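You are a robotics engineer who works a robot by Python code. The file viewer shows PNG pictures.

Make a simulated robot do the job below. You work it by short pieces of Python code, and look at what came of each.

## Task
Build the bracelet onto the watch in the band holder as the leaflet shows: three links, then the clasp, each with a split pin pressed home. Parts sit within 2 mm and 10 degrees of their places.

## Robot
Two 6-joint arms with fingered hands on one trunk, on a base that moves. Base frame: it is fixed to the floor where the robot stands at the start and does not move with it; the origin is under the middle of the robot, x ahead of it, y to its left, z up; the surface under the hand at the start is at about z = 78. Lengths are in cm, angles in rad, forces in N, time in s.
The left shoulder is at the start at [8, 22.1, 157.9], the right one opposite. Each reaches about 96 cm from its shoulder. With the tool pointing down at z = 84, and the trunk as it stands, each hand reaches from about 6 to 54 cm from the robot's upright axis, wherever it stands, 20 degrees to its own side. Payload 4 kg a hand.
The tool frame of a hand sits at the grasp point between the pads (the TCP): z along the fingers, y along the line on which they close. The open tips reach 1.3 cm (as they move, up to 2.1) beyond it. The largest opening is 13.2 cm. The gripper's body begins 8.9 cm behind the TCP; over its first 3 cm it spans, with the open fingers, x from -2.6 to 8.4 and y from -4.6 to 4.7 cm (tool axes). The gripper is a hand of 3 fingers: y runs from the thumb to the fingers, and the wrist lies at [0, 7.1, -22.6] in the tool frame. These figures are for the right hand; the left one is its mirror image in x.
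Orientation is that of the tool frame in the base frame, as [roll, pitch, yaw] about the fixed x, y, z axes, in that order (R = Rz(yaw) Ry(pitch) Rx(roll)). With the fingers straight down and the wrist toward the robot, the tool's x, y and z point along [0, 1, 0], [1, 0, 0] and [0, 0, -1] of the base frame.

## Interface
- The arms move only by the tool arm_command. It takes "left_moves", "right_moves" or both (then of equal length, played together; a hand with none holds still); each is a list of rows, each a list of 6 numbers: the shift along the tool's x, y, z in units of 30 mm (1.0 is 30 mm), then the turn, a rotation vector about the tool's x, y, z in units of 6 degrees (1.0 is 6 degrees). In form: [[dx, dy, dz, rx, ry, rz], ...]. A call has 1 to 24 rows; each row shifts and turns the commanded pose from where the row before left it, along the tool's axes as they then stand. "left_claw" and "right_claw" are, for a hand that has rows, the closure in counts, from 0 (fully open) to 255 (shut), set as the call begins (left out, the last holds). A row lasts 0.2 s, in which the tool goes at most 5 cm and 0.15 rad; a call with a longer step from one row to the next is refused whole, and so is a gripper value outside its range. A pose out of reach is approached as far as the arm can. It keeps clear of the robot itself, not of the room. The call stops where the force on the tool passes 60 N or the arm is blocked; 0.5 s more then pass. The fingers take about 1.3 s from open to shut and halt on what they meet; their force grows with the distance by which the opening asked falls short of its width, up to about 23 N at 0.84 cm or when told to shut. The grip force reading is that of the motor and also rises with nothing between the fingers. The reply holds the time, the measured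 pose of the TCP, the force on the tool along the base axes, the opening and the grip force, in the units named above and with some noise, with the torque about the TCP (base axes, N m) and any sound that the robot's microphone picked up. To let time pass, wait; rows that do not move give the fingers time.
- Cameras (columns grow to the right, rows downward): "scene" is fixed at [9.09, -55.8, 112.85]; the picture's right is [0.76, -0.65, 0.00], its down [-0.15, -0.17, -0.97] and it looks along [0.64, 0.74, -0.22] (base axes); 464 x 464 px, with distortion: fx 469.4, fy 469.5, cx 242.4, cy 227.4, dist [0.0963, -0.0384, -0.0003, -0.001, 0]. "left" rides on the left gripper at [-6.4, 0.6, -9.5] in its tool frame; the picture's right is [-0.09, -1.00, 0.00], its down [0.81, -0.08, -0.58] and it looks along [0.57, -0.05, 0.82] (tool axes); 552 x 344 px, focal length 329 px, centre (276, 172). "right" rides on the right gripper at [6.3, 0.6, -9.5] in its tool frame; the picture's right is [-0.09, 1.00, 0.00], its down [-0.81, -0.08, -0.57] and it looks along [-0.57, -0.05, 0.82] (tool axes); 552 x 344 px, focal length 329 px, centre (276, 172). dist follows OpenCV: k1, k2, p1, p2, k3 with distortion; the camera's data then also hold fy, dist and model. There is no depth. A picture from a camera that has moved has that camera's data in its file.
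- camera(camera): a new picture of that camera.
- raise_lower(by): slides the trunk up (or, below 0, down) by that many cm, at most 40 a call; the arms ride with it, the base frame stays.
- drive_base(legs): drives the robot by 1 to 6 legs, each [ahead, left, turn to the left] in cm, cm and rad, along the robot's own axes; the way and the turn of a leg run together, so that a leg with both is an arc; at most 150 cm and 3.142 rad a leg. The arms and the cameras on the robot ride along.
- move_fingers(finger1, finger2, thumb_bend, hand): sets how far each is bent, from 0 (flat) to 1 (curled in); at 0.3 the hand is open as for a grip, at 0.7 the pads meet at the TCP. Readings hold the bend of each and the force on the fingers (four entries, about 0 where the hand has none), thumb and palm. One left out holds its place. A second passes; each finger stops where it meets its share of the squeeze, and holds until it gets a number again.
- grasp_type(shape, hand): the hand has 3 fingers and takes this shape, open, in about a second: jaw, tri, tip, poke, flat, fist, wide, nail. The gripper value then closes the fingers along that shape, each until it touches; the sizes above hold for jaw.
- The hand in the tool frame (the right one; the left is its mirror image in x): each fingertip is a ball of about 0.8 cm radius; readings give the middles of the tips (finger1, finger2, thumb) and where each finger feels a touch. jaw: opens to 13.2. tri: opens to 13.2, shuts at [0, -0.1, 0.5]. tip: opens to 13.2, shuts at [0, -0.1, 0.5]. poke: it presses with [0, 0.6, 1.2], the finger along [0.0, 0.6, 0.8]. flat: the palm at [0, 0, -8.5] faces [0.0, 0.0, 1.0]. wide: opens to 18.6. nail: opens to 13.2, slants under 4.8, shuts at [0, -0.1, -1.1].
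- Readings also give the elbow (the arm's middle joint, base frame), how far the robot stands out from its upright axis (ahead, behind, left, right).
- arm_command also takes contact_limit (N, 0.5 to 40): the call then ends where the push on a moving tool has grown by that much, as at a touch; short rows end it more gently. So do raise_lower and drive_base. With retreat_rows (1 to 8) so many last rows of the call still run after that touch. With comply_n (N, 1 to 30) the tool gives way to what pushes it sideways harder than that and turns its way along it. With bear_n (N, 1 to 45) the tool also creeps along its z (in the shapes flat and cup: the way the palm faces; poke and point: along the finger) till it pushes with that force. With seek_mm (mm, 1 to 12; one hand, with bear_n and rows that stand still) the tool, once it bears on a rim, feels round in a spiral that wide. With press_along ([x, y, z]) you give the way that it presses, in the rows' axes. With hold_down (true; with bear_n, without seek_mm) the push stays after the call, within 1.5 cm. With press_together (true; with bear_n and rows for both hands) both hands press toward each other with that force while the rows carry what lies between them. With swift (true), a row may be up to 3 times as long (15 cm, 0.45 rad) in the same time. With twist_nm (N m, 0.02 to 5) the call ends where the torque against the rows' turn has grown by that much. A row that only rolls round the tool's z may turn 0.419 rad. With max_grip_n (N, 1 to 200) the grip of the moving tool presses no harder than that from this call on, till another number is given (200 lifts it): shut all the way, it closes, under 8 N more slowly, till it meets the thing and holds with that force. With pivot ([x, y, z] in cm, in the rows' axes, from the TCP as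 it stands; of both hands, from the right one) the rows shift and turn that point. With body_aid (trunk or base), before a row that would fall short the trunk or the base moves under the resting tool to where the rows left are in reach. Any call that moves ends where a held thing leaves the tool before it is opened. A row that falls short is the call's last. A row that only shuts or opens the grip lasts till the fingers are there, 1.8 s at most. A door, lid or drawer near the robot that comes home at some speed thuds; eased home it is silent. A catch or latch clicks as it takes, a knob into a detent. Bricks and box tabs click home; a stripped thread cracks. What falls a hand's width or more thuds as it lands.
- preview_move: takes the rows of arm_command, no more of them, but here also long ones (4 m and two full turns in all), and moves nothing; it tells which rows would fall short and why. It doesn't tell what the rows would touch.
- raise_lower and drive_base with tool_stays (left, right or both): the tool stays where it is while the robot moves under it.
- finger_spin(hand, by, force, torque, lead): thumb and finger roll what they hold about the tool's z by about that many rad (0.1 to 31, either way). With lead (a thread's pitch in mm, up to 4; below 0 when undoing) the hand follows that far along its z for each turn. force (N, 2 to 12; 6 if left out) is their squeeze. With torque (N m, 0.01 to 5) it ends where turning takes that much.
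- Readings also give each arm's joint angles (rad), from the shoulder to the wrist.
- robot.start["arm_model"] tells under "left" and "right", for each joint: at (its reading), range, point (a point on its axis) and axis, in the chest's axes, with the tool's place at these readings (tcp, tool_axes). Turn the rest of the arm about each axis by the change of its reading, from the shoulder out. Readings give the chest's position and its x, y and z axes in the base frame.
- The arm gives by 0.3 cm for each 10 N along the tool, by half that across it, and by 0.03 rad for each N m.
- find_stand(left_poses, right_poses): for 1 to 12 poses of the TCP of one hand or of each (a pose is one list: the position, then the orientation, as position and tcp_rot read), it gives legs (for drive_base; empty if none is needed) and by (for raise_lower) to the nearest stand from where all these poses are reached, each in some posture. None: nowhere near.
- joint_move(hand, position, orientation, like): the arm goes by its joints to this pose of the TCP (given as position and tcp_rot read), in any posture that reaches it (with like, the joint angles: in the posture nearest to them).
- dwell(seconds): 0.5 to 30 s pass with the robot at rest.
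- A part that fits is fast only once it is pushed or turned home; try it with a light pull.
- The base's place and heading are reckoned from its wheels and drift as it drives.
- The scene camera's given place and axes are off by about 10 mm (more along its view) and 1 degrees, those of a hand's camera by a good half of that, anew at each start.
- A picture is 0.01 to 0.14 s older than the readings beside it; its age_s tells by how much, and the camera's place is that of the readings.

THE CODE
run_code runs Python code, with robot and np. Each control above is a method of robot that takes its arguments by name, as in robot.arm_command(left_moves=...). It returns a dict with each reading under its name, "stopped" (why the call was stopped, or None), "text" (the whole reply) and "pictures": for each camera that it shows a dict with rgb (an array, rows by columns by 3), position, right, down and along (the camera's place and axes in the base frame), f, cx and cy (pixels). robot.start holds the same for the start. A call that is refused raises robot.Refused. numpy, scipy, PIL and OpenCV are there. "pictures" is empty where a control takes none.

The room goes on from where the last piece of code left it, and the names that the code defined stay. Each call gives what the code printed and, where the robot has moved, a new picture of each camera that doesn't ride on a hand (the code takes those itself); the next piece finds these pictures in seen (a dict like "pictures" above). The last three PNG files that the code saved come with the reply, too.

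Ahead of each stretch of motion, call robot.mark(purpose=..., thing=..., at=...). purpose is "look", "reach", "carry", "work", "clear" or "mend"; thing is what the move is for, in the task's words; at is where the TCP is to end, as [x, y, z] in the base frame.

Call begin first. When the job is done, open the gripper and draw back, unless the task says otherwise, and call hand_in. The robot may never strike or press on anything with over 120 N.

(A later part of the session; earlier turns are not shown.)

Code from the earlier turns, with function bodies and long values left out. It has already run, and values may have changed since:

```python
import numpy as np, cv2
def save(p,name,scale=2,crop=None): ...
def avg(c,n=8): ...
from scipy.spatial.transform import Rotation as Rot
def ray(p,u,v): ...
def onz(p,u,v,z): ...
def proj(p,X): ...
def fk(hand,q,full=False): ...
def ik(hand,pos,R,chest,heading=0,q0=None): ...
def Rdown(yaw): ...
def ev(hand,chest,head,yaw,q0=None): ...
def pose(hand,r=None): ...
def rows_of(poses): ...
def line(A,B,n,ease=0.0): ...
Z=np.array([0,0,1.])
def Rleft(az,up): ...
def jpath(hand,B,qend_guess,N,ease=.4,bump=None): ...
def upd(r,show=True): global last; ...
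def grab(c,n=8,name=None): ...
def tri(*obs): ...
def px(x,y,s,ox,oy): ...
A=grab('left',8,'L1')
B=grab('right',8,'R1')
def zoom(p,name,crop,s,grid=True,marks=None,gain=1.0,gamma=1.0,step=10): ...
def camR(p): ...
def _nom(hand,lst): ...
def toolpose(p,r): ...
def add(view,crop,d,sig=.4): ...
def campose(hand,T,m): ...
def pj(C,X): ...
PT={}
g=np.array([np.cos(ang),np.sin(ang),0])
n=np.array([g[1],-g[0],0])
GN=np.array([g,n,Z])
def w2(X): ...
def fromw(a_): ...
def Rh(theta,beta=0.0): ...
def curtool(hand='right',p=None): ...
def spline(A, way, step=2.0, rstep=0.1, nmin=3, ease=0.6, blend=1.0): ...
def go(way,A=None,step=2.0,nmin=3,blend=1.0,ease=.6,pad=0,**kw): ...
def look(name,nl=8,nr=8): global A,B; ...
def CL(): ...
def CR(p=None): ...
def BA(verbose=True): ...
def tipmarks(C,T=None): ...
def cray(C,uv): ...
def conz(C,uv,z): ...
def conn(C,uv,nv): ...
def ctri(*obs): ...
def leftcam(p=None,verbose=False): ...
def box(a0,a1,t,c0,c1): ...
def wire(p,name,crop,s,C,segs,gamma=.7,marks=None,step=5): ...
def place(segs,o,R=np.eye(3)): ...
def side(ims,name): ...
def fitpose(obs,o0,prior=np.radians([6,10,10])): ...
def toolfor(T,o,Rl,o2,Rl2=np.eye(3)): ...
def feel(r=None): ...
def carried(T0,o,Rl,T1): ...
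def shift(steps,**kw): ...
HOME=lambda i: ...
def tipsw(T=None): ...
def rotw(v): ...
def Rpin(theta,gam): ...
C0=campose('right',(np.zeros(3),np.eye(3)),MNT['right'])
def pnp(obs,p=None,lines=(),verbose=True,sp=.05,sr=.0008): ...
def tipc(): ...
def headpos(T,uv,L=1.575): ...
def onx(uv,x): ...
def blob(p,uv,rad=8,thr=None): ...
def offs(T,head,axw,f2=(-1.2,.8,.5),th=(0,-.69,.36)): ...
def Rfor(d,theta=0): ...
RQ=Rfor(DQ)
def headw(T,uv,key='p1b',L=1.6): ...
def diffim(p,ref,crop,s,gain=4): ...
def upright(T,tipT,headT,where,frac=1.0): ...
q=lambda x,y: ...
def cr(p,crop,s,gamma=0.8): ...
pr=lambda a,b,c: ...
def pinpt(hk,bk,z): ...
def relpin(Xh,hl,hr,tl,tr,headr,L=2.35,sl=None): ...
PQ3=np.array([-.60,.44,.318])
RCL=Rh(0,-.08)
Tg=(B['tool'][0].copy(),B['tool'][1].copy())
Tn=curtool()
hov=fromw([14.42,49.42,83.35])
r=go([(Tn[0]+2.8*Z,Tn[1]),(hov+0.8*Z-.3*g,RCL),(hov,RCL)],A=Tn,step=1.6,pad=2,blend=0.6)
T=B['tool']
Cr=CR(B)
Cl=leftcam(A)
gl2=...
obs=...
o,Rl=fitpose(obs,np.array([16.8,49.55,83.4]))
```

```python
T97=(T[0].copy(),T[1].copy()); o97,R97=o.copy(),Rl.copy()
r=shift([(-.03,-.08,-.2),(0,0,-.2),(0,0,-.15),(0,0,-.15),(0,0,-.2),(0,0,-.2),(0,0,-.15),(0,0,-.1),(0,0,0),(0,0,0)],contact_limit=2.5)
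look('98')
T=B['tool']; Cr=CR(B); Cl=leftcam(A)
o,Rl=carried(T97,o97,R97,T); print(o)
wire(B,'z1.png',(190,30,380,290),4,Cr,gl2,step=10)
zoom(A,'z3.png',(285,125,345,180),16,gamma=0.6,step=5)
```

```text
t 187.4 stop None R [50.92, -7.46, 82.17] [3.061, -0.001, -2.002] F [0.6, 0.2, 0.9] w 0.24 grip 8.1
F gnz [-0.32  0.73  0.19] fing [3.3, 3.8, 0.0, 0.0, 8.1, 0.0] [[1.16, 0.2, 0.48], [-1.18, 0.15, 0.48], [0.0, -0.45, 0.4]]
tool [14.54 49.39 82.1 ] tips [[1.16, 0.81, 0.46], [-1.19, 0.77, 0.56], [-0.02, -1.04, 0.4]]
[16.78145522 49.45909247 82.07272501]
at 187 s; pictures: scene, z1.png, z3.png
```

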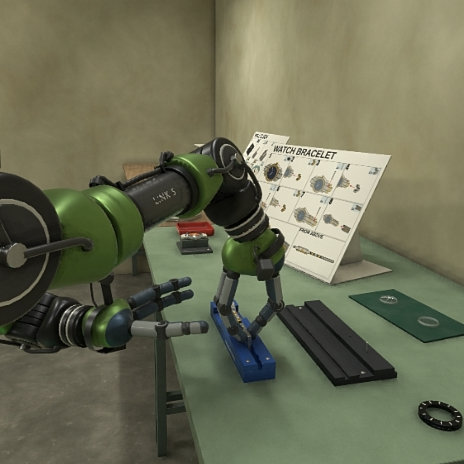

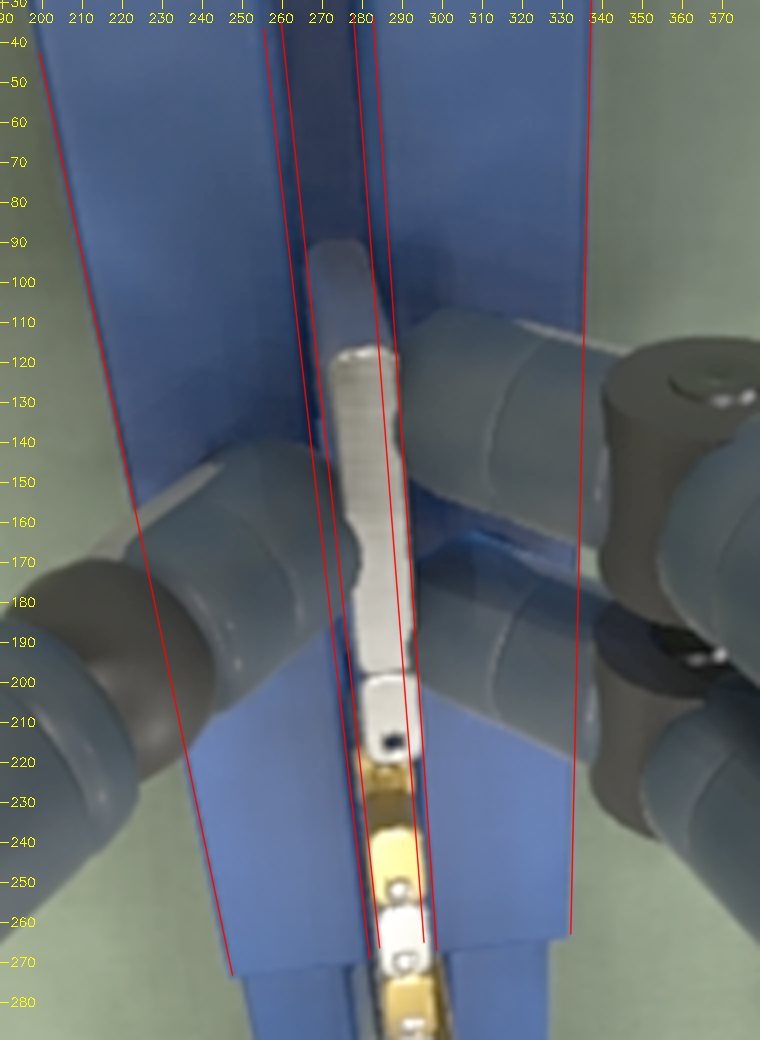

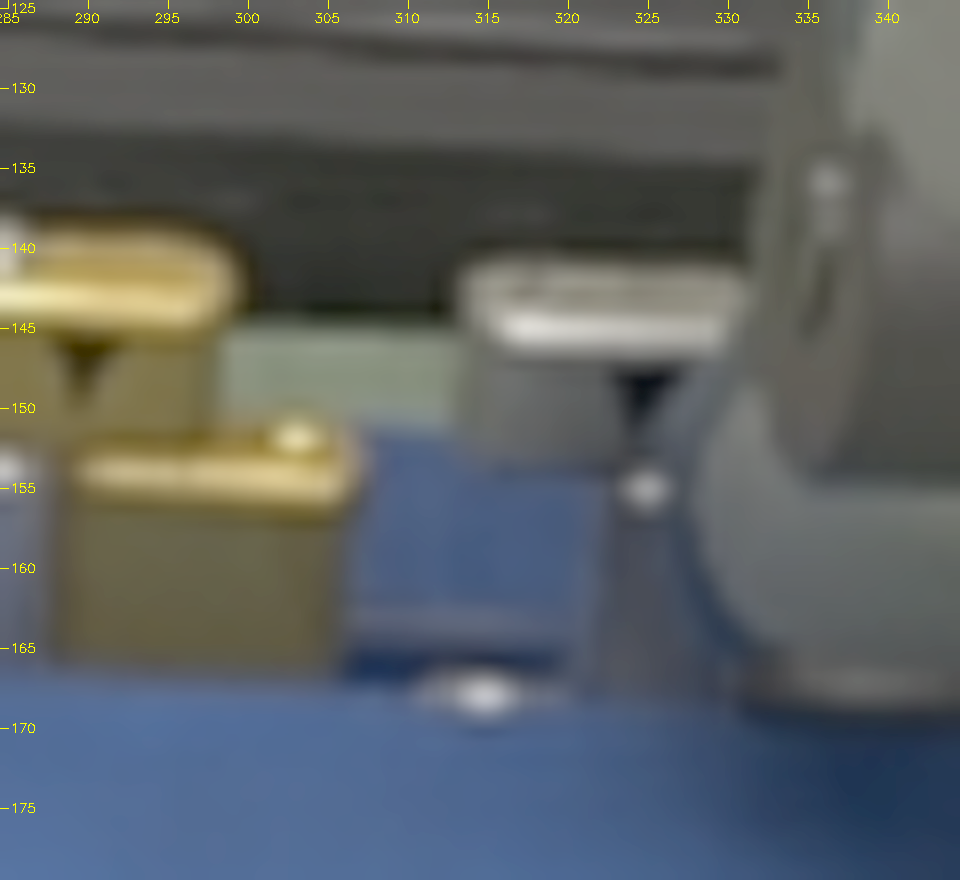

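```python
r=shift([(.15,.04,0),(.2,0,0),(.15,0,0),(.12,0,0),(.1,0,0),(.08,0,0),(.06,0,0),(0,0,0),(0,0,0)],contact_limit=2.5)
look('99')
T=B['tool']; Cr=CR(B); Cl=leftcam(A)
zoom(B,'z1.png',(260,180,320,280),9,gamma=1.0,step=5)
zoom(A,'z3.png',(275,125,335,180),16,gamma=0.6,step=5)
```

```text
t 189.4 stop None R [51.27, -6.77, 82.25] [3.061, -0.003, -2.002] F [-1.3, -0.9, -0.8] w 0.24 grip 7.6
F gnz [ 0.06  0.23 -0.34] fing [3.5, 3.9, 0.0, 0.0, 7.6, 0.1] [[1.22, 0.21, 0.47], [-1.2, 0.24, 0.57], [-0.01, -0.35, 0.46]]
tool [15.3  49.43 82.2 ] tips [[1.16, 0.81, 0.46], [-1.19, 0.77, 0.56], [-0.02, -1.04, 0.4]]
at 189 s; pictures: scene, z1.png, z3.png
```

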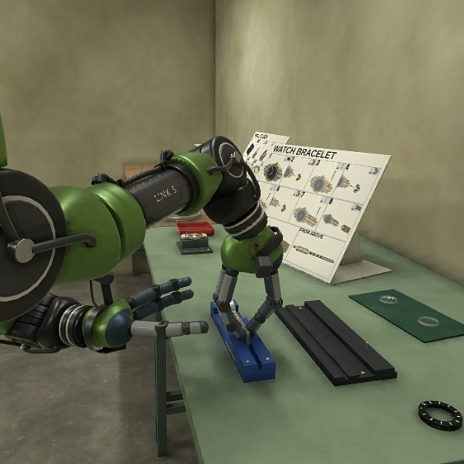

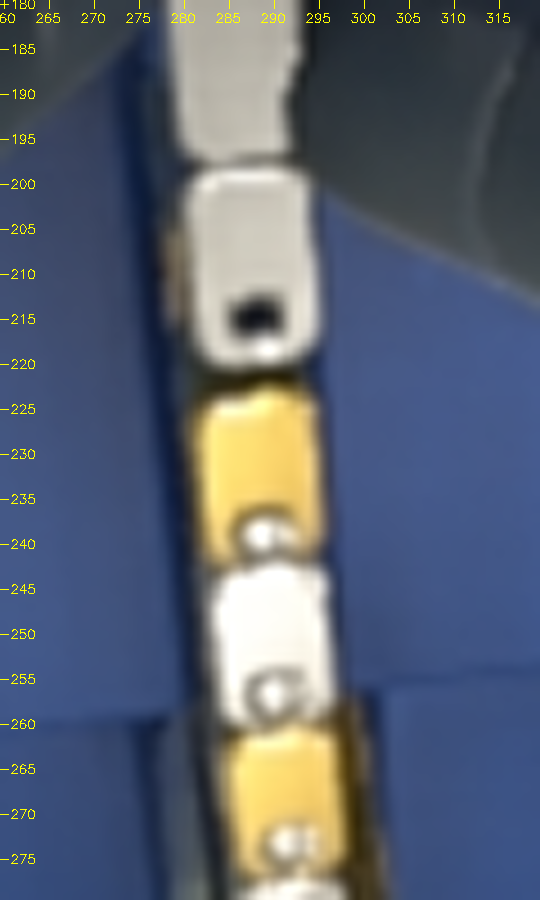

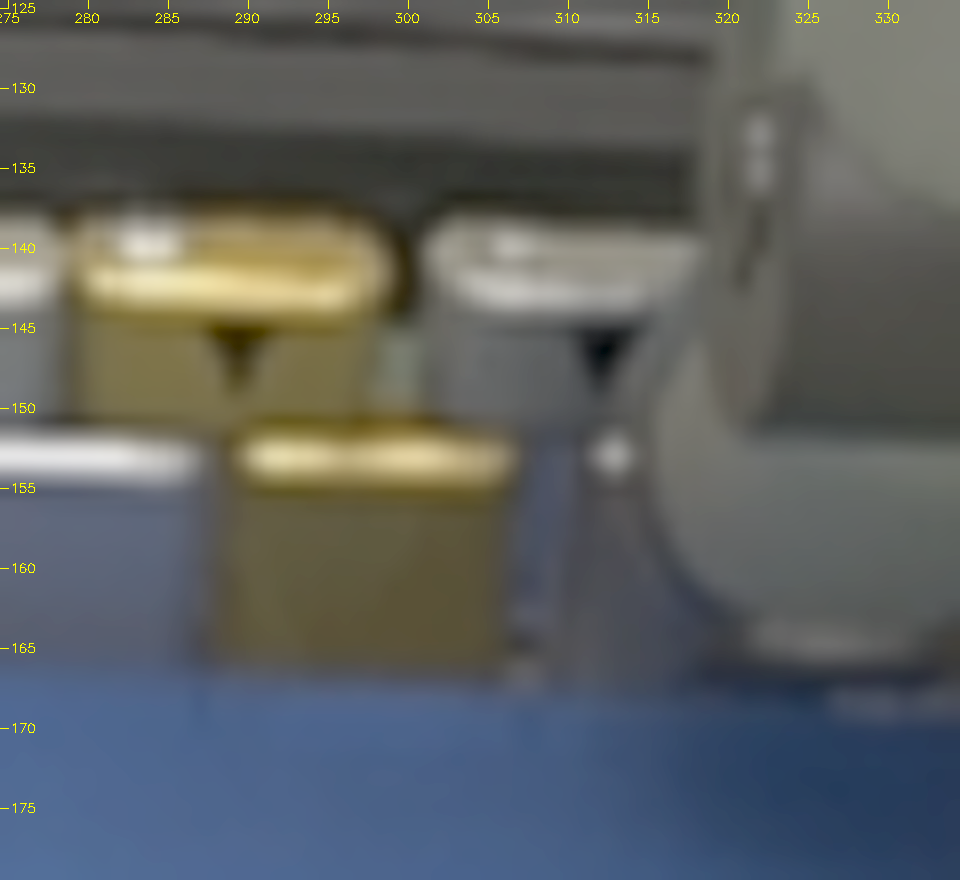

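```python
r=shift([(.06,0,-.1),(.07,0,-.05),(0,0,0),(0,0,0)],contact_limit=3)
look('100')
T=B['tool']; Cr=CR(B); Cl=leftcam(A)
zoom(B,'z1.png',(260,180,320,280),9,gamma=1.0,step=5)
zoom(A,'z3.png',(275,125,335,180),16,gamma=0.6,step=5)
```

```text
t 190.4 stop None R [51.32, -6.59, 82.21] [3.061, -0.001, -2.002] F [0.2, -0.5, 1.9] w 0.24 grip 7.9
F gnz [-0.76  0.21  1.19] fing [3.4, 4.1, 0.0, 0.1, 7.9, 0.0] [[1.24, 0.2, 0.44], [-1.14, 0.16, 0.48], [-0.05, -0.46, 0.44]]
tool [15.45 49.38 82.09] tips [[1.16, 0.81, 0.46], [-1.19, 0.77, 0.56], [-0.02, -1.04, 0.4]]
at 190 s; pictures: scene, z1.png, z3.png
```

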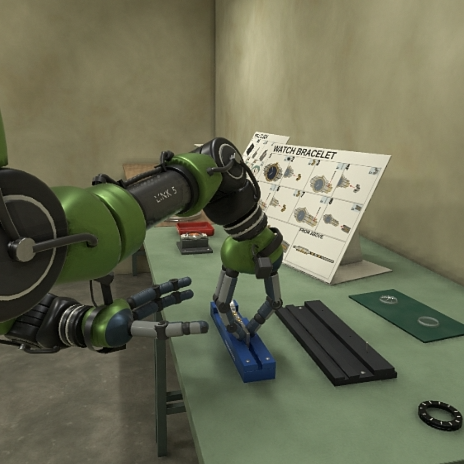

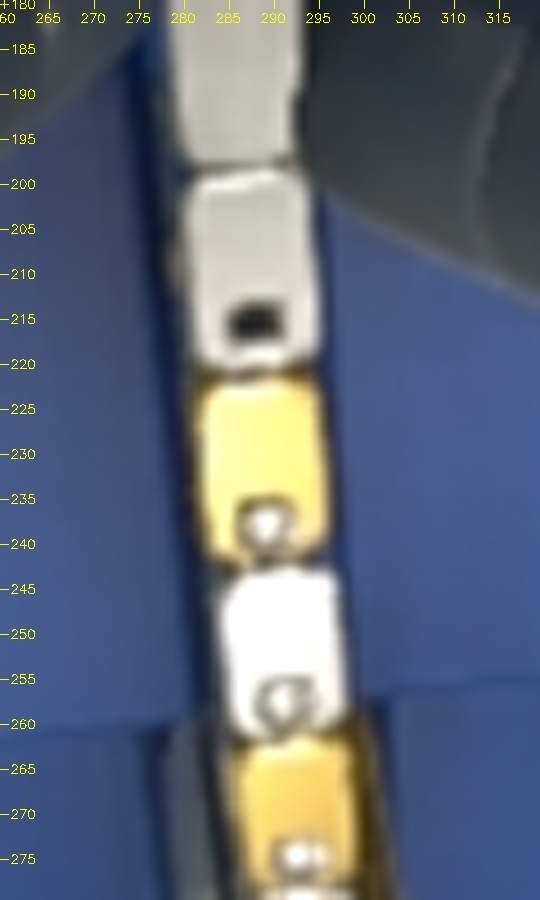

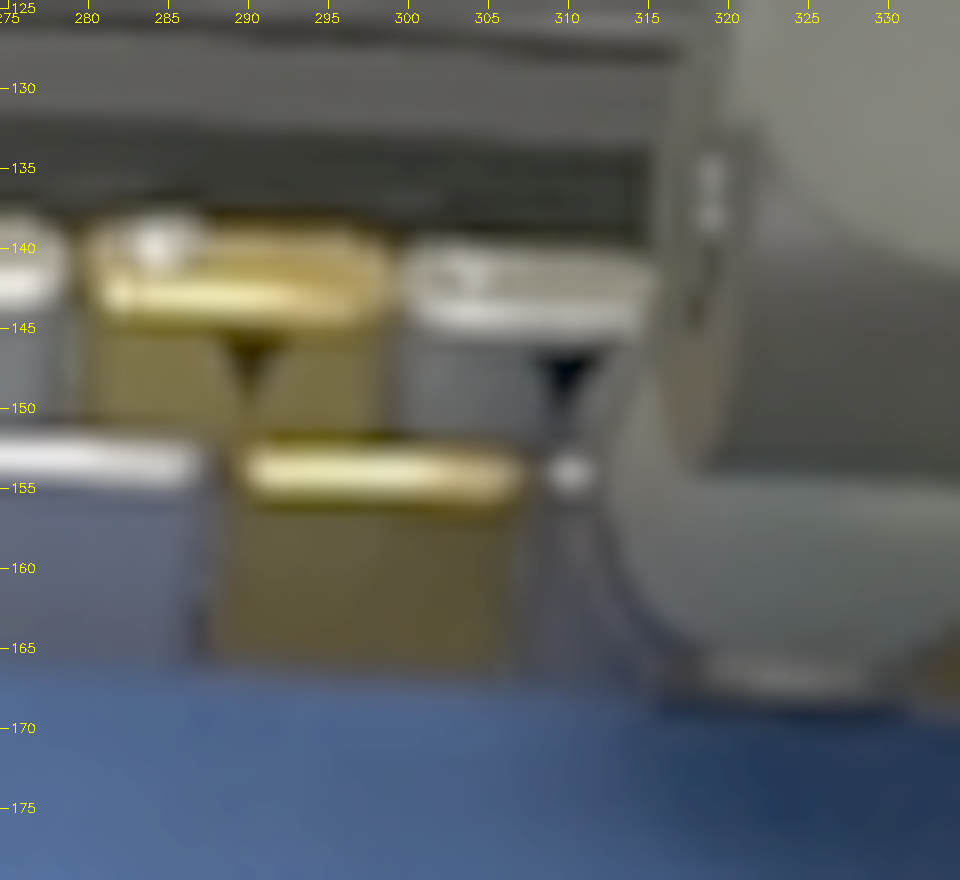

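```python
robot.mark(purpose='clear',thing='clasp',at=[float(x) for x in T[0]+2.3*Z])
r=robot.arm_command(right_moves=[[0]*6]*2,right_claw=222); upd(r); feel(r)
look('101')
T=B['tool']; Cr=CR(B); Cl=leftcam(A)
zoom(B,'z1.png',(260,180,320,290),9,gamma=1.0,step=5)
zoom(A,'z3.png',(255,125,335,180),12,gamma=0.6,step=5)
```

```text
t 192.1 stop None R [51.29, -6.73, 82.13] [3.062, -0.001, -2.002] F [-0.9, -0.5, 4.1] w 1.87 grip 0.1
F gnz [ 0.04 -0.45  2.5 ] fing [0.1, 0.1, 0.1, 0.0, 3.7, 0.0] [None, None, [-0.07, -2.15, 1.45]]
tool [15.47 49.42 82.17] tips [[1.16, 1.68, 0.56], [-1.23, 1.56, 0.68], [0.03, -1.99, 0.41]]
at 192 s; pictures: scene, z1.png, z3.png
```

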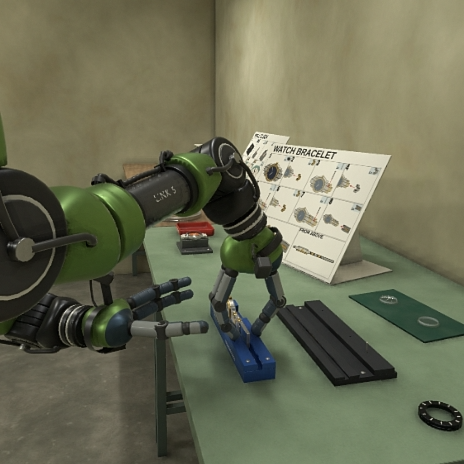

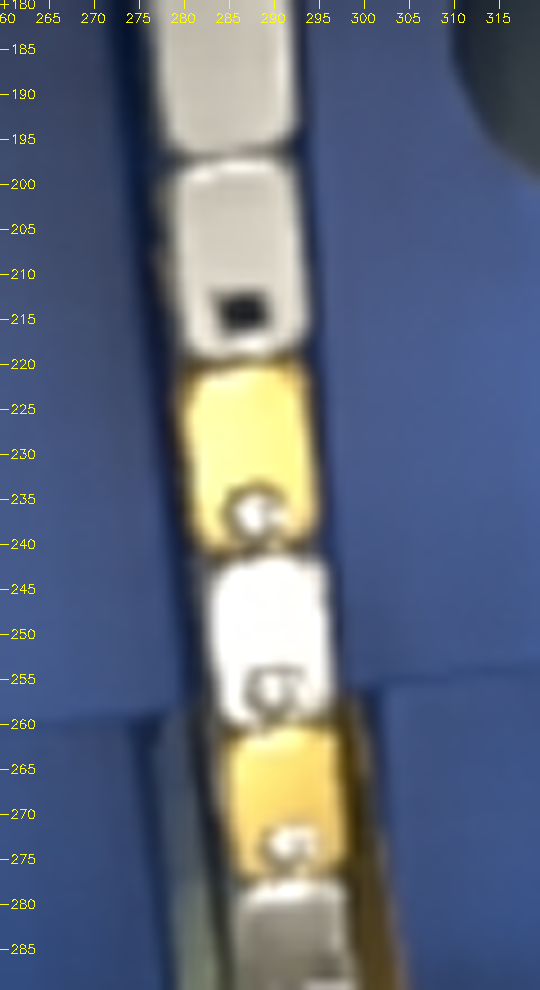

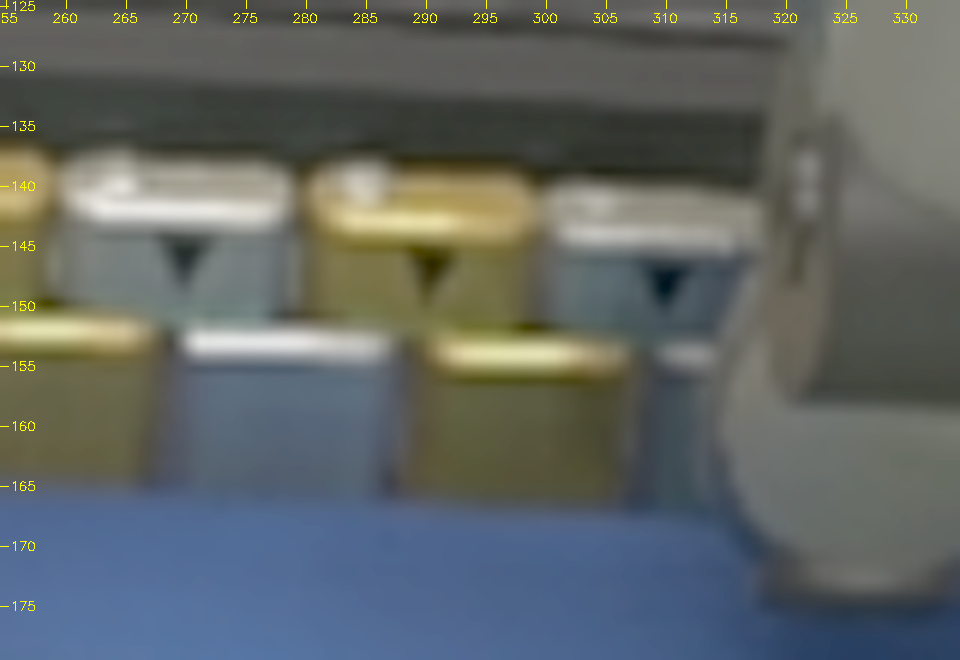

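```python
a_=conz(Cr,(288.0,236.6),82.04); b_=conz(Cr,(286.5,214.0),82.04); print(w2(a_),w2(b_),np.linalg.norm(a_-b_))
Tn=curtool()
tgt=pinpt('p4','p4b',80.72)-RQ@PQ3
hov=tgt+1.9*Z
way=[(Tn[0]+2.4*Z,Tn[1]),(hov+1.0*Z-1.5*n+.6*g,RQ),(hov-.1*g,RQ)]
robot.mark(purpose='reach',thing='split pin (fourth)',at=[float(x) for x in tgt])
r=go(way,A=Tn,step=1.8,blend=0.5)
r=robot.move_fingers(hand='right',finger1=.57,finger2=.66,thumb_bend=.748); upd(r)
look('102',nl=4)
T=B['tool']; Cr=CR(B)
for k in ['p4','p4b','p3b','p2b','p1b','lbL','lfL']:
    print(k, np.round(pj(Cr,PT[k]),1))
print(tipsw())
zoom(B,'z1.png',(240,90,380,300),4.6,gamma=0.7)
zoom(B,'z2.png',(280,110,315,160),18,gamma=0.6,step=5)
zoom(A,'z3.png',(235,120,385,180),6,gamma=0.6)
```

```text
[19.01237656 49.56128982 82.04      ] [17.75502537 49.5423274  82.04      ] 1.2574941704412244
t 195.1 stop None R [63.47, -20.71, 82.43] [3.115, 0.237, -2.007] F [0.5, -0.2, -0.6] w 1.71 grip 0.1
t 196.3 stop None R [63.48, -20.73, 82.4] [3.115, 0.237, -2.008] F [0.3, -0.1, -1.3] w 1.99 grip 0.2
tool [ 7.81 66.39 82.45] tips [[1.22, 2.96, 0.48], [-1.22, 1.36, 0.61], [-0.02, -0.29, 0.24]]
p4 [297.9 157.8]
p4b [292.2 130.3]
p3b [295.4 199.9]
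p2b [298.4 245.5]
p1b [300.1 277.1]
lbL [284.2 299.7]
lfL [318.5 297.1]
[[ 6.73432867 63.41556533 81.77560534]
 [ 9.1386539  65.02369281 82.18013742]
 [ 7.88738412 66.67672443 82.21492812]]
at 196 s; pictures: scene, z1.png, z2.png, z3.png
```

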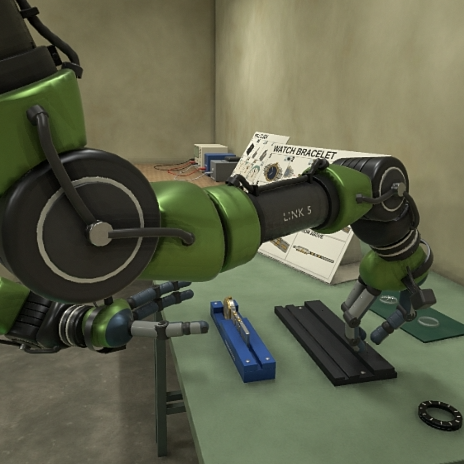

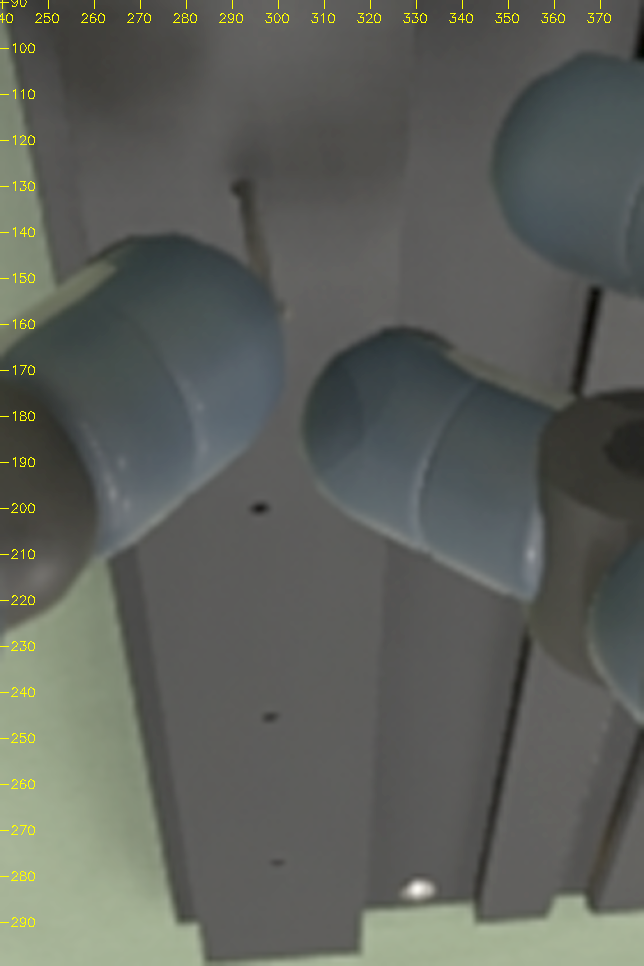

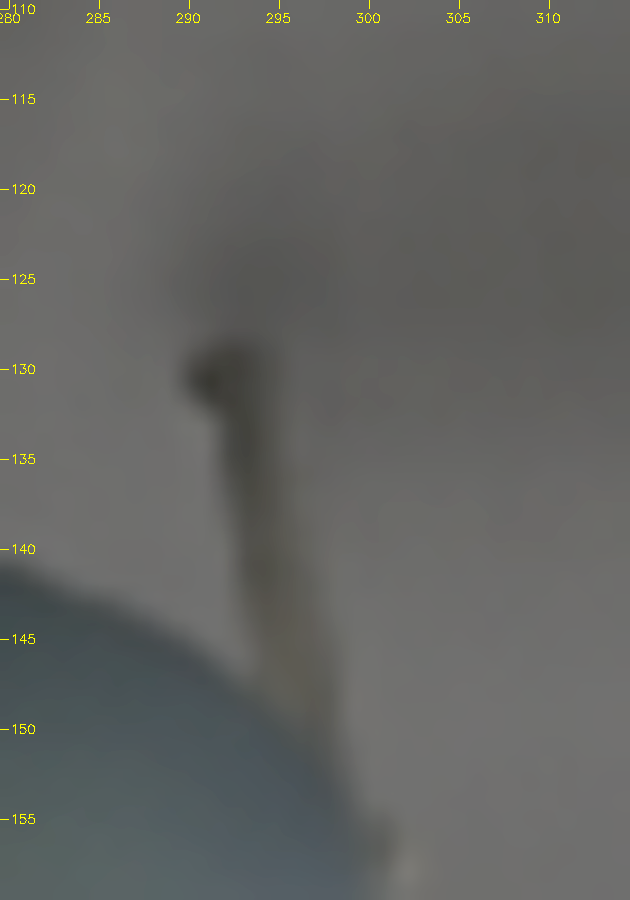

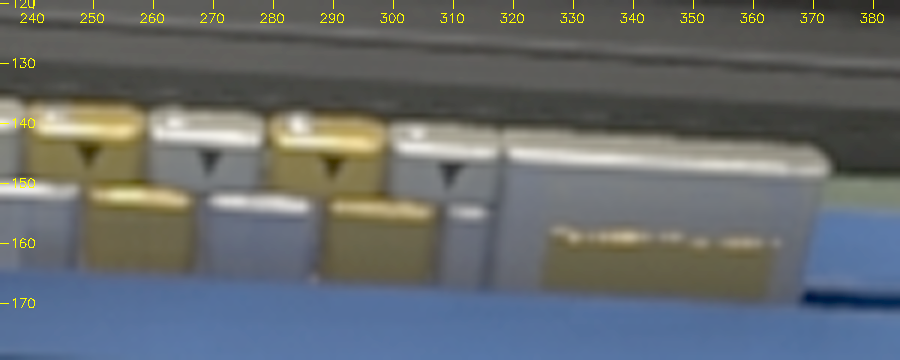

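```python
pnp([('p4b',(292.3,130.4)),('p3b',(296.0,200.0)),('p2b',(298.3,245.3)),('p1b',(300.0,277.0)),('lbL',(284.0,298.9)),('lfL',(318.1,296.6)),('p4',(297.9,157.8))])
T=B['tool']; Cr=CR(B); print(w2(T[0]))
tgt=pinpt('p4','p4b',80.73)-T[1]@PQ3
d=w2(tgt)-w2(T[0]); print(w2(tgt),d,'head px at grip',pj(C0,T[1].T@(PT['p4']-tgt)))
dz=d[2]+.06
r=shift([((d[0]+.04)*.7,d[1]+.03,dz*.15),((d[0]+.04)*.3,0,dz*.25),(0,0,dz*.25),(0,0,dz*.2),(0,0,dz*.15),(0,0,0),(0,0,0)],contact_limit=2)
look('103',nl=1)
T=B['tool']; Cr=CR(B)
for k in ['p4','p4b','p3b','p2b','p1b','lbL','lfL']:
    print(k, np.round(pj(Cr,PT[k]),1))
zoom(B,'z1.png',(255,135,345,325),5.4,gamma=0.7)
zoom(B,'z2.png',(285,170,320,200),18,gamma=0.7,step=5)
```

```text
pnp shift [-0.031  0.006  0.028] res px [-0.  -0.1 -0.6 -0.3  0.1 -0.   0.1 -0.1  0.1  0.5  0.3  0.2  0.1  0.1]
[ 7.77986273 66.39877053 82.4785776 ]
[ 8.03717474 66.36647185 80.88637367] [ 0.25731201 -0.03229868 -1.59220393] head px at grip [300.9807177  185.28484988]
t 197.9 stop None R [63.76, -20.38, 81.09] [3.115, 0.237, -2.008] F [-0.3, -1.1, -0.1] w 2.13 grip 0.1
F gnz [-0.02  0.05 -0.39] fing [0.1, 0.1, 0.1, 0.0, 0.0, 0.0] None
tool [ 8.17 66.41 81.12] tips [[1.21, 3.08, 0.43], [-1.22, 1.36, 0.61], [0.02, -0.28, 0.08]]
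p4 [301.4 177.9]
p4b [294.9 146.3]
p3b [297.7 217.1]
p2b [300.5 262.2]
p1b [301.9 292.8]
lbL [285.1 314.3]
lfL [320.8 311.7]
at 198 s; pictures: scene, z1.png, z2.png
```

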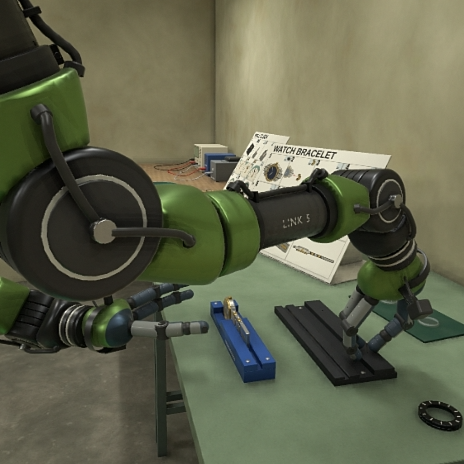

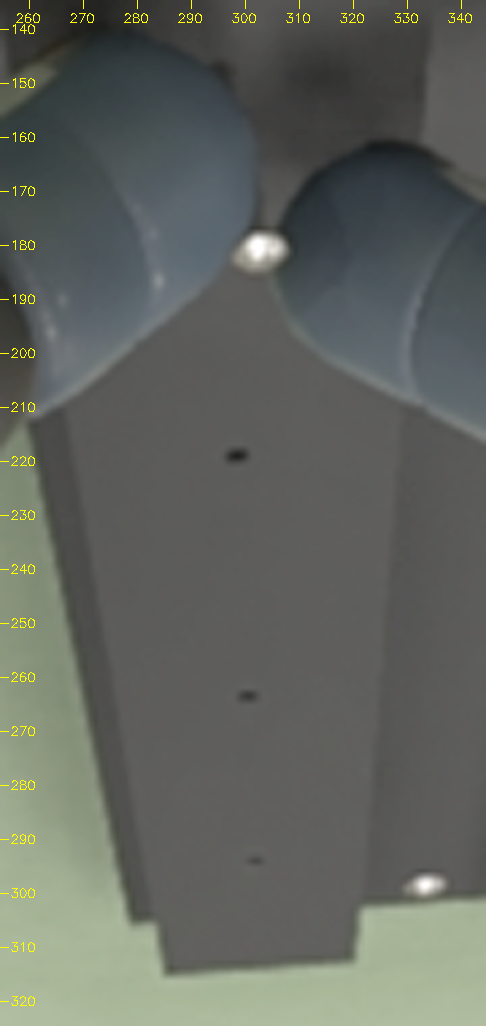

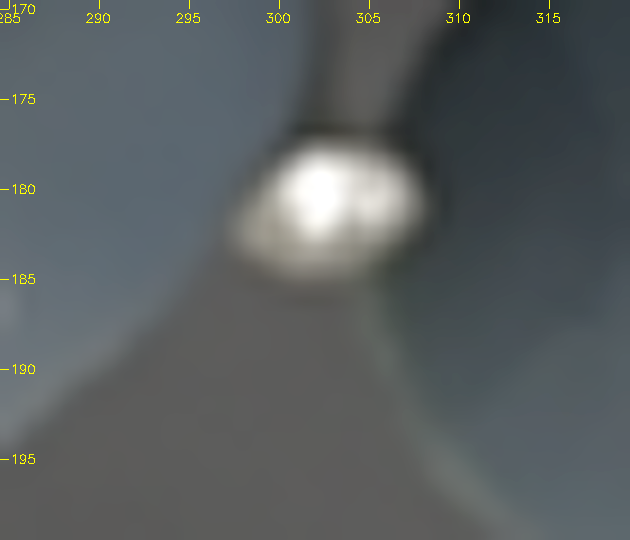

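```python
pnp([('p3b',(298.4,218.9)),('p2b',(300.5,263.4)),('p1b',(301.9,294.0)),('lbL',(285.0,315.4)),('lfL',(320.4,312.9)),('p4b',(295.8,148.2))])
T=B['tool']; Cr=CR(B); print(w2(T[0]))
hd,ax=headw(T,(302.7,181.2),'p4b'); print(w2(hd),GN@ax, pj(Cr,PT['p4']))
ht=T[1].T@(hd-T[0]); at=T[1].T@ax
print('head tool',ht, 'axis',at,'pinch', ht+at*.48)
b=PT['p4b']; pw=b+(hd-b)*(80.73-b[2])/(hd[2]-b[2])
tgt=pw-T[1]@np.array([-.61,.45,.318]); d=w2(tgt)-w2(T[0]); print(d, pj(C0,T[1].T@(hd-tgt)))
```

```text
pnp shift [-0.04   0.018 -0.068] res px [-0.3 -0.2  0.2  0.1  0.1 -0.1  0.1 -0.   0.5 -0.1 -0.3  0. ]
[ 8.12605426 66.42330609 81.05074239]
[ 8.76216049 65.87142583 81.21235403] [-0.06431359  0.07347369 -0.99522127] [302.05295706 180.04729077]
head tool [-0.65422188  0.55432997  0.00576908] axis [ 0.29504071 -0.09878402  0.95036451] pinch [-0.51260234  0.50691365  0.46194405]
[-0.06145934 -0.06057472 -0.16587422] [301.50164055 186.01609258]
at 198 s; pictures: none, as the robot has not moved
```

```python
r=shift([(-.11,-.05,-.16),(0,0,0),(0,0,0)],contact_limit=2.5)
look('104',nl=1)
T=B['tool']; Cr=CR(B)
zoom(B,'z1.png',(255,135,345,325),5.4,gamma=0.7)
zoom(B,'z2.png',(285,170,320,200),18,gamma=0.7,step=5)
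```

```text
t 198.7 stop None R [63.65, -20.39, 81.0] [3.115, 0.238, -2.007] F [-0.3, 0.5, 0.4] w 2.13 grip 0.1
F gnz [-0.09  0.15  0.61] fing [0.0, 0.0, 0.0, 0.0, 0.5, 0.0] [None, None, [0.46, -0.24, 1.11]]
tool [ 8.14 66.39 81.  ] tips [[1.21, 3.08, 0.43], [-1.22, 1.36, 0.61], [0.02, -0.28, 0.08]]
at 199 s; pictures: scene, z1.png, z2.png
```

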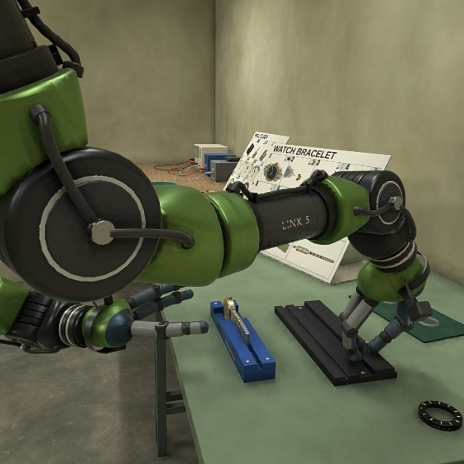

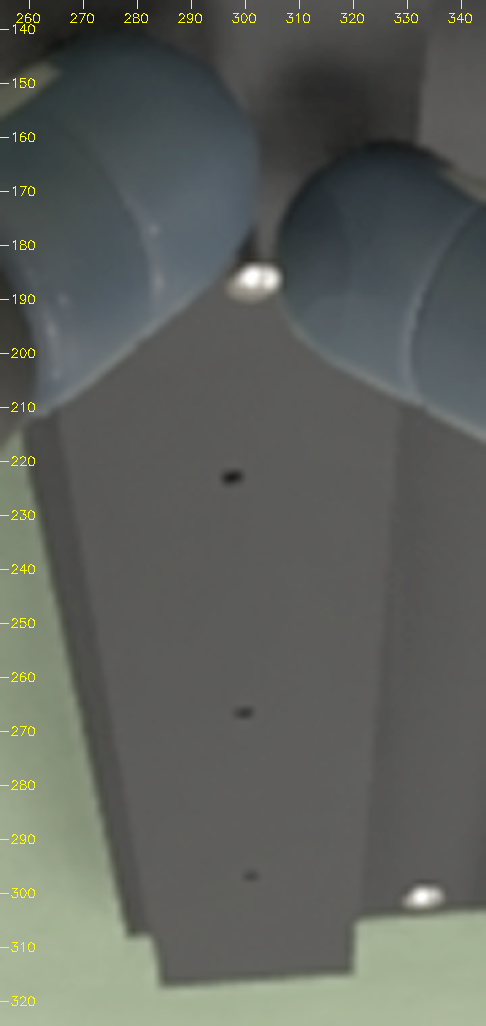

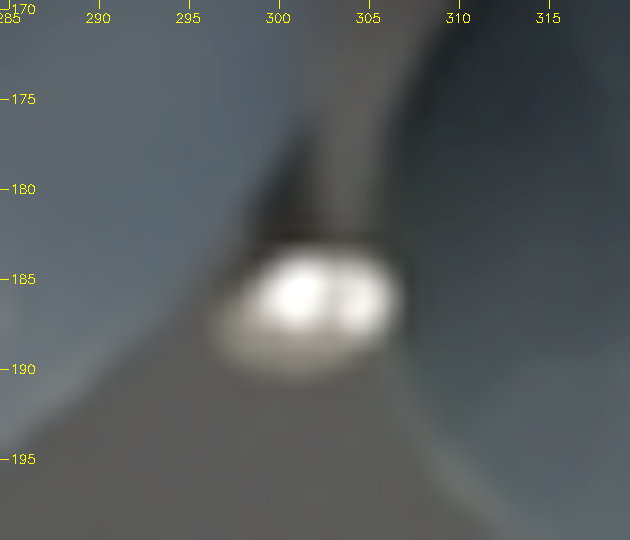

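```python
pnp([('p3b',(297.6,223.0)),('p2b',(299.8,266.6)),('p1b',(301.2,296.8)),('lbL',(284.3,317.6)),('lfL',(320.0,315.2))])
T=B['tool']; Cr=CR(B); print(w2(T[0]))
hd,ax=headw(T,(301.5,186.9),'p4b'); print(w2(hd),GN@ax)
ht=T[1].T@(hd-T[0]); at=T[1].T@ax; pp=ht+at*.48
print('head tool',ht, 'axis',at,'pinch',pp)
if -.69<pp[0]<-.55:
    r=robot.move_fingers(hand='right',finger2=.699); upd(r); feel(r)
    look('105',nl=1,nr=4)
    zoom(B,'z2.png',(275,160,325,210),14,gamma=0.7,step=5)
    print(r['right_bend'])
```

```text
pnp shift [-0.084 -0.032 -0.14 ] res px [-0.5 -0.3  0.1  0.1  0.1 -0.2  0.2  0.1  0.3 -0.1]
[ 8.05162394 66.3600883  80.86082593]
[ 8.77115872 65.87141597 81.21174628] [-0.06993749  0.07347985 -0.99484142]
head tool [-0.78021277  0.49570723 -0.15880304] axis [ 0.30202233 -0.0991146   0.94813438] pinch [-0.63524206  0.44813222  0.29630147]
t 199.6 stop None R [63.64, -20.4, 81.0] [3.115, 0.238, -2.009] F [0.2, -0.4, 0.4] w 2.12 grip 0.4
F gnz [0.18 0.28 0.88] fing [0.0, 0.2, 0.1, 0.0, 0.9, 0.0] [None, None, [0.24, -0.23, 0.98]]
tool [ 8.13 66.39 81.  ] tips [[1.21, 3.08, 0.43], [-1.19, 1.0, 0.6], [0.02, -0.28, 0.08]]
[0.56, 0.68, 0.74]
at 200 s; pictures: scene, z2.png
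```

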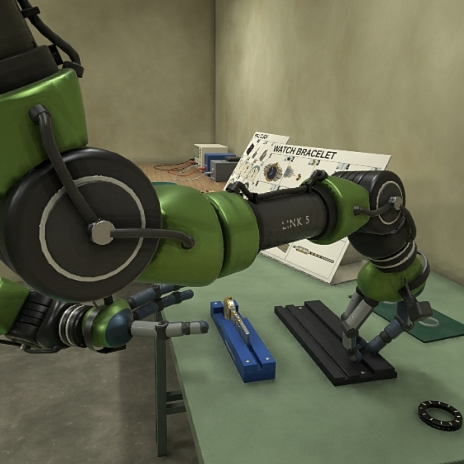

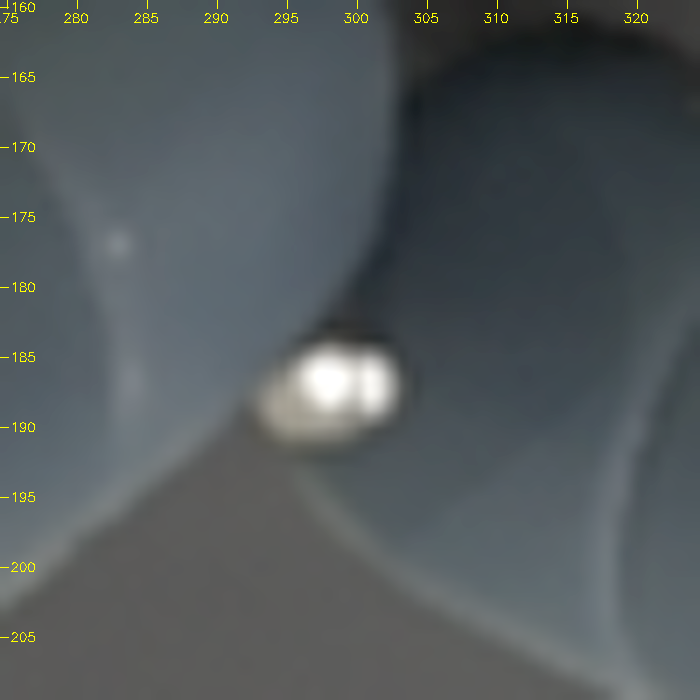

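```python
r=robot.move_fingers(hand='right',thumb_bend=.757); upd(r); feel(r)
look('106',nl=1,nr=4)
zoom(B,'z2.png',(275,160,325,210),14,gamma=0.7,step=5)
print(r['right_bend'])
```

```text
t 200.7 stop None R [63.63, -20.4, 80.98] [3.115, 0.238, -2.01] F [0.4, 1.1, 0.2] w 2.09 grip 1.5
F gnz [ 0.37 -0.07  0.21] fing [0.0, 1.1, 0.1, 0.0, 1.7, 0.0] [None, [-0.66, 0.21, 0.27], [-0.1, -0.03, 0.57]]
tool [ 8.12 66.39 80.98] tips [[1.21, 3.08, 0.43], [-1.31, 0.94, 0.35], [0.02, -0.28, 0.08]]
[0.56, 0.7, 0.74]
at 201 s; pictures: scene, z2.png
```

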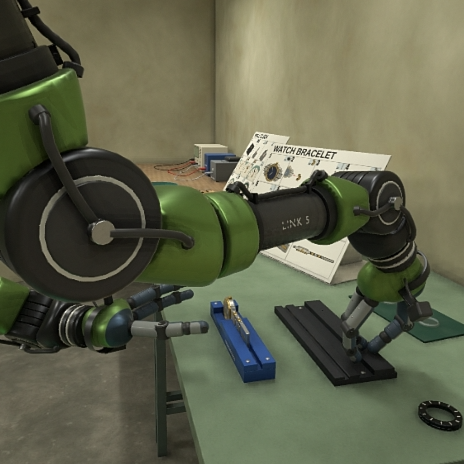

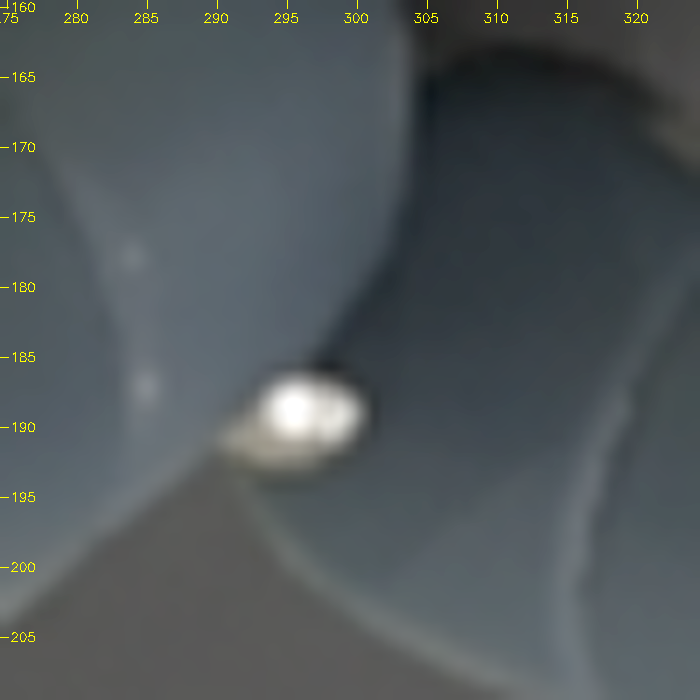

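```python
robot.mark(purpose='carry',thing='split pin (fourth)',at=[float(x) for x in fromw([17.05,49.85,83.2])])
r=shift([(.02,0,.2),(.02,0,.25),(0,0,0),(0,0,0)])
look('107',nl=4)
zoom(B,'z2.png',(265,125,335,210),10,gamma=0.6,step=5)
zoom(A,'z3.png',(340,70,410,120),12,gamma=0.6,step=5)
```

```text
t 201.7 stop None R [63.61, -20.4, 81.42] [3.117, 0.237, -2.006] F [-0.4, -0.2, 0.1] w 2.13 grip 0.9
F gnz [ 0.04 -0.57  0.2 ] fing [0.0, 1.1, 0.0, 0.0, 1.0, 0.1] [None, [-0.66, 0.29, 0.32], [-0.52, 0.23, 0.34]]
tool [ 8.1  66.36 81.39] tips [[1.21, 3.08, 0.43], [-1.19, 0.77, 0.41], [-0.01, -0.38, 0.19]]
at 202 s; pictures: scene, z2.png, z3.png
```

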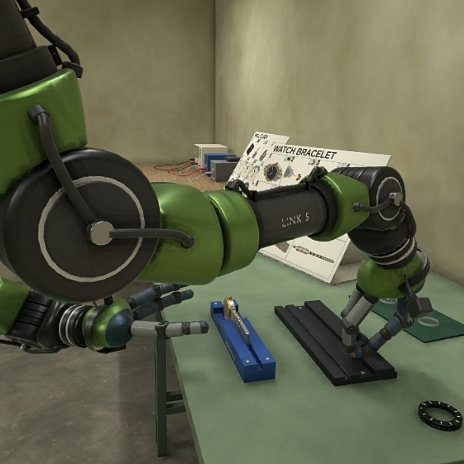

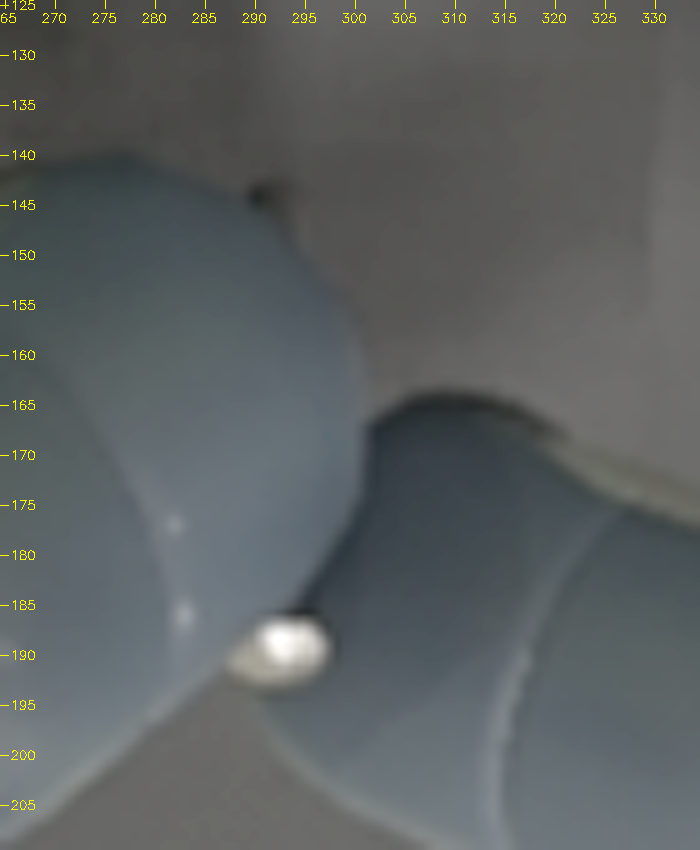

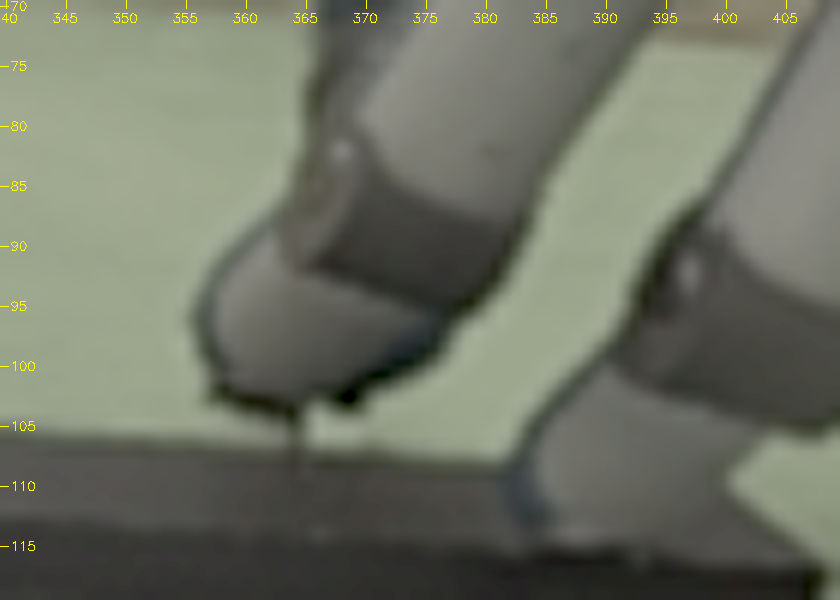

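```python
T=B['tool']
hd,ax=headw(T,(292.4,189.8),'p4b',L=2.0); at=T[1].T@ax; print(at, T[1].T@(hd-T[0]))
RI4=Rfor(np.array([.33,-.01,.944])/np.linalg.norm([.33,-.01,.944]))
print(np.round(Rot.from_matrix(RI4).as_euler('xyz'),3))
Tn=curtool()
hov=fromw([17.0,49.66,84.5])
way=[(Tn[0]+1.2*Z+.08*g,Tn[1]),(Tn[0]+3.2*Z+.4*g-0.8*n,Tn[1]),(hov+.6*Z+1.4*n-.6*g,RI4),(hov,RI4)]
r=go(way,A=Tn,step=1.4,blend=0.6,pad=2); feel(r)
look('108')
T=B['tool']; Cr=CR(B); Cl=leftcam(A)
zoom(B,'z1.png',(270,110,330,210),9,gamma=0.7,step=5)
zoom(B,'z2.png',(275,118,305,153),22,gamma=0.8,step=5)
zoom(A,'z3.png',(285,100,330,150),18,gamma=0.7,step=5)
```

```text
[0.49472356 0.07861921 0.86548692] [-1.11696863  0.16473583  0.13337611]
[ 3.131  0.336 -2.005]
t 205.3 stop None R [52.28, -5.27, 84.4] [3.127, 0.34, -2.008] F [-0.2, 0.4, -0.1] w 2.13 grip 1.1
F gnz [ 0.13 -0.13 -0.08] fing [0.0, 1.1, 0.0, 0.0, 1.0, 0.1] [None, [-0.72, 0.29, 0.28], [-0.66, 0.12, 0.31]]
tool [17.13 49.74 84.39] tips [[1.21, 3.08, 0.43], [-1.19, 0.77, 0.41], [-0.01, -0.38, 0.19]]
at 205 s; pictures: scene, z1.png, z2.png, z3.png
```

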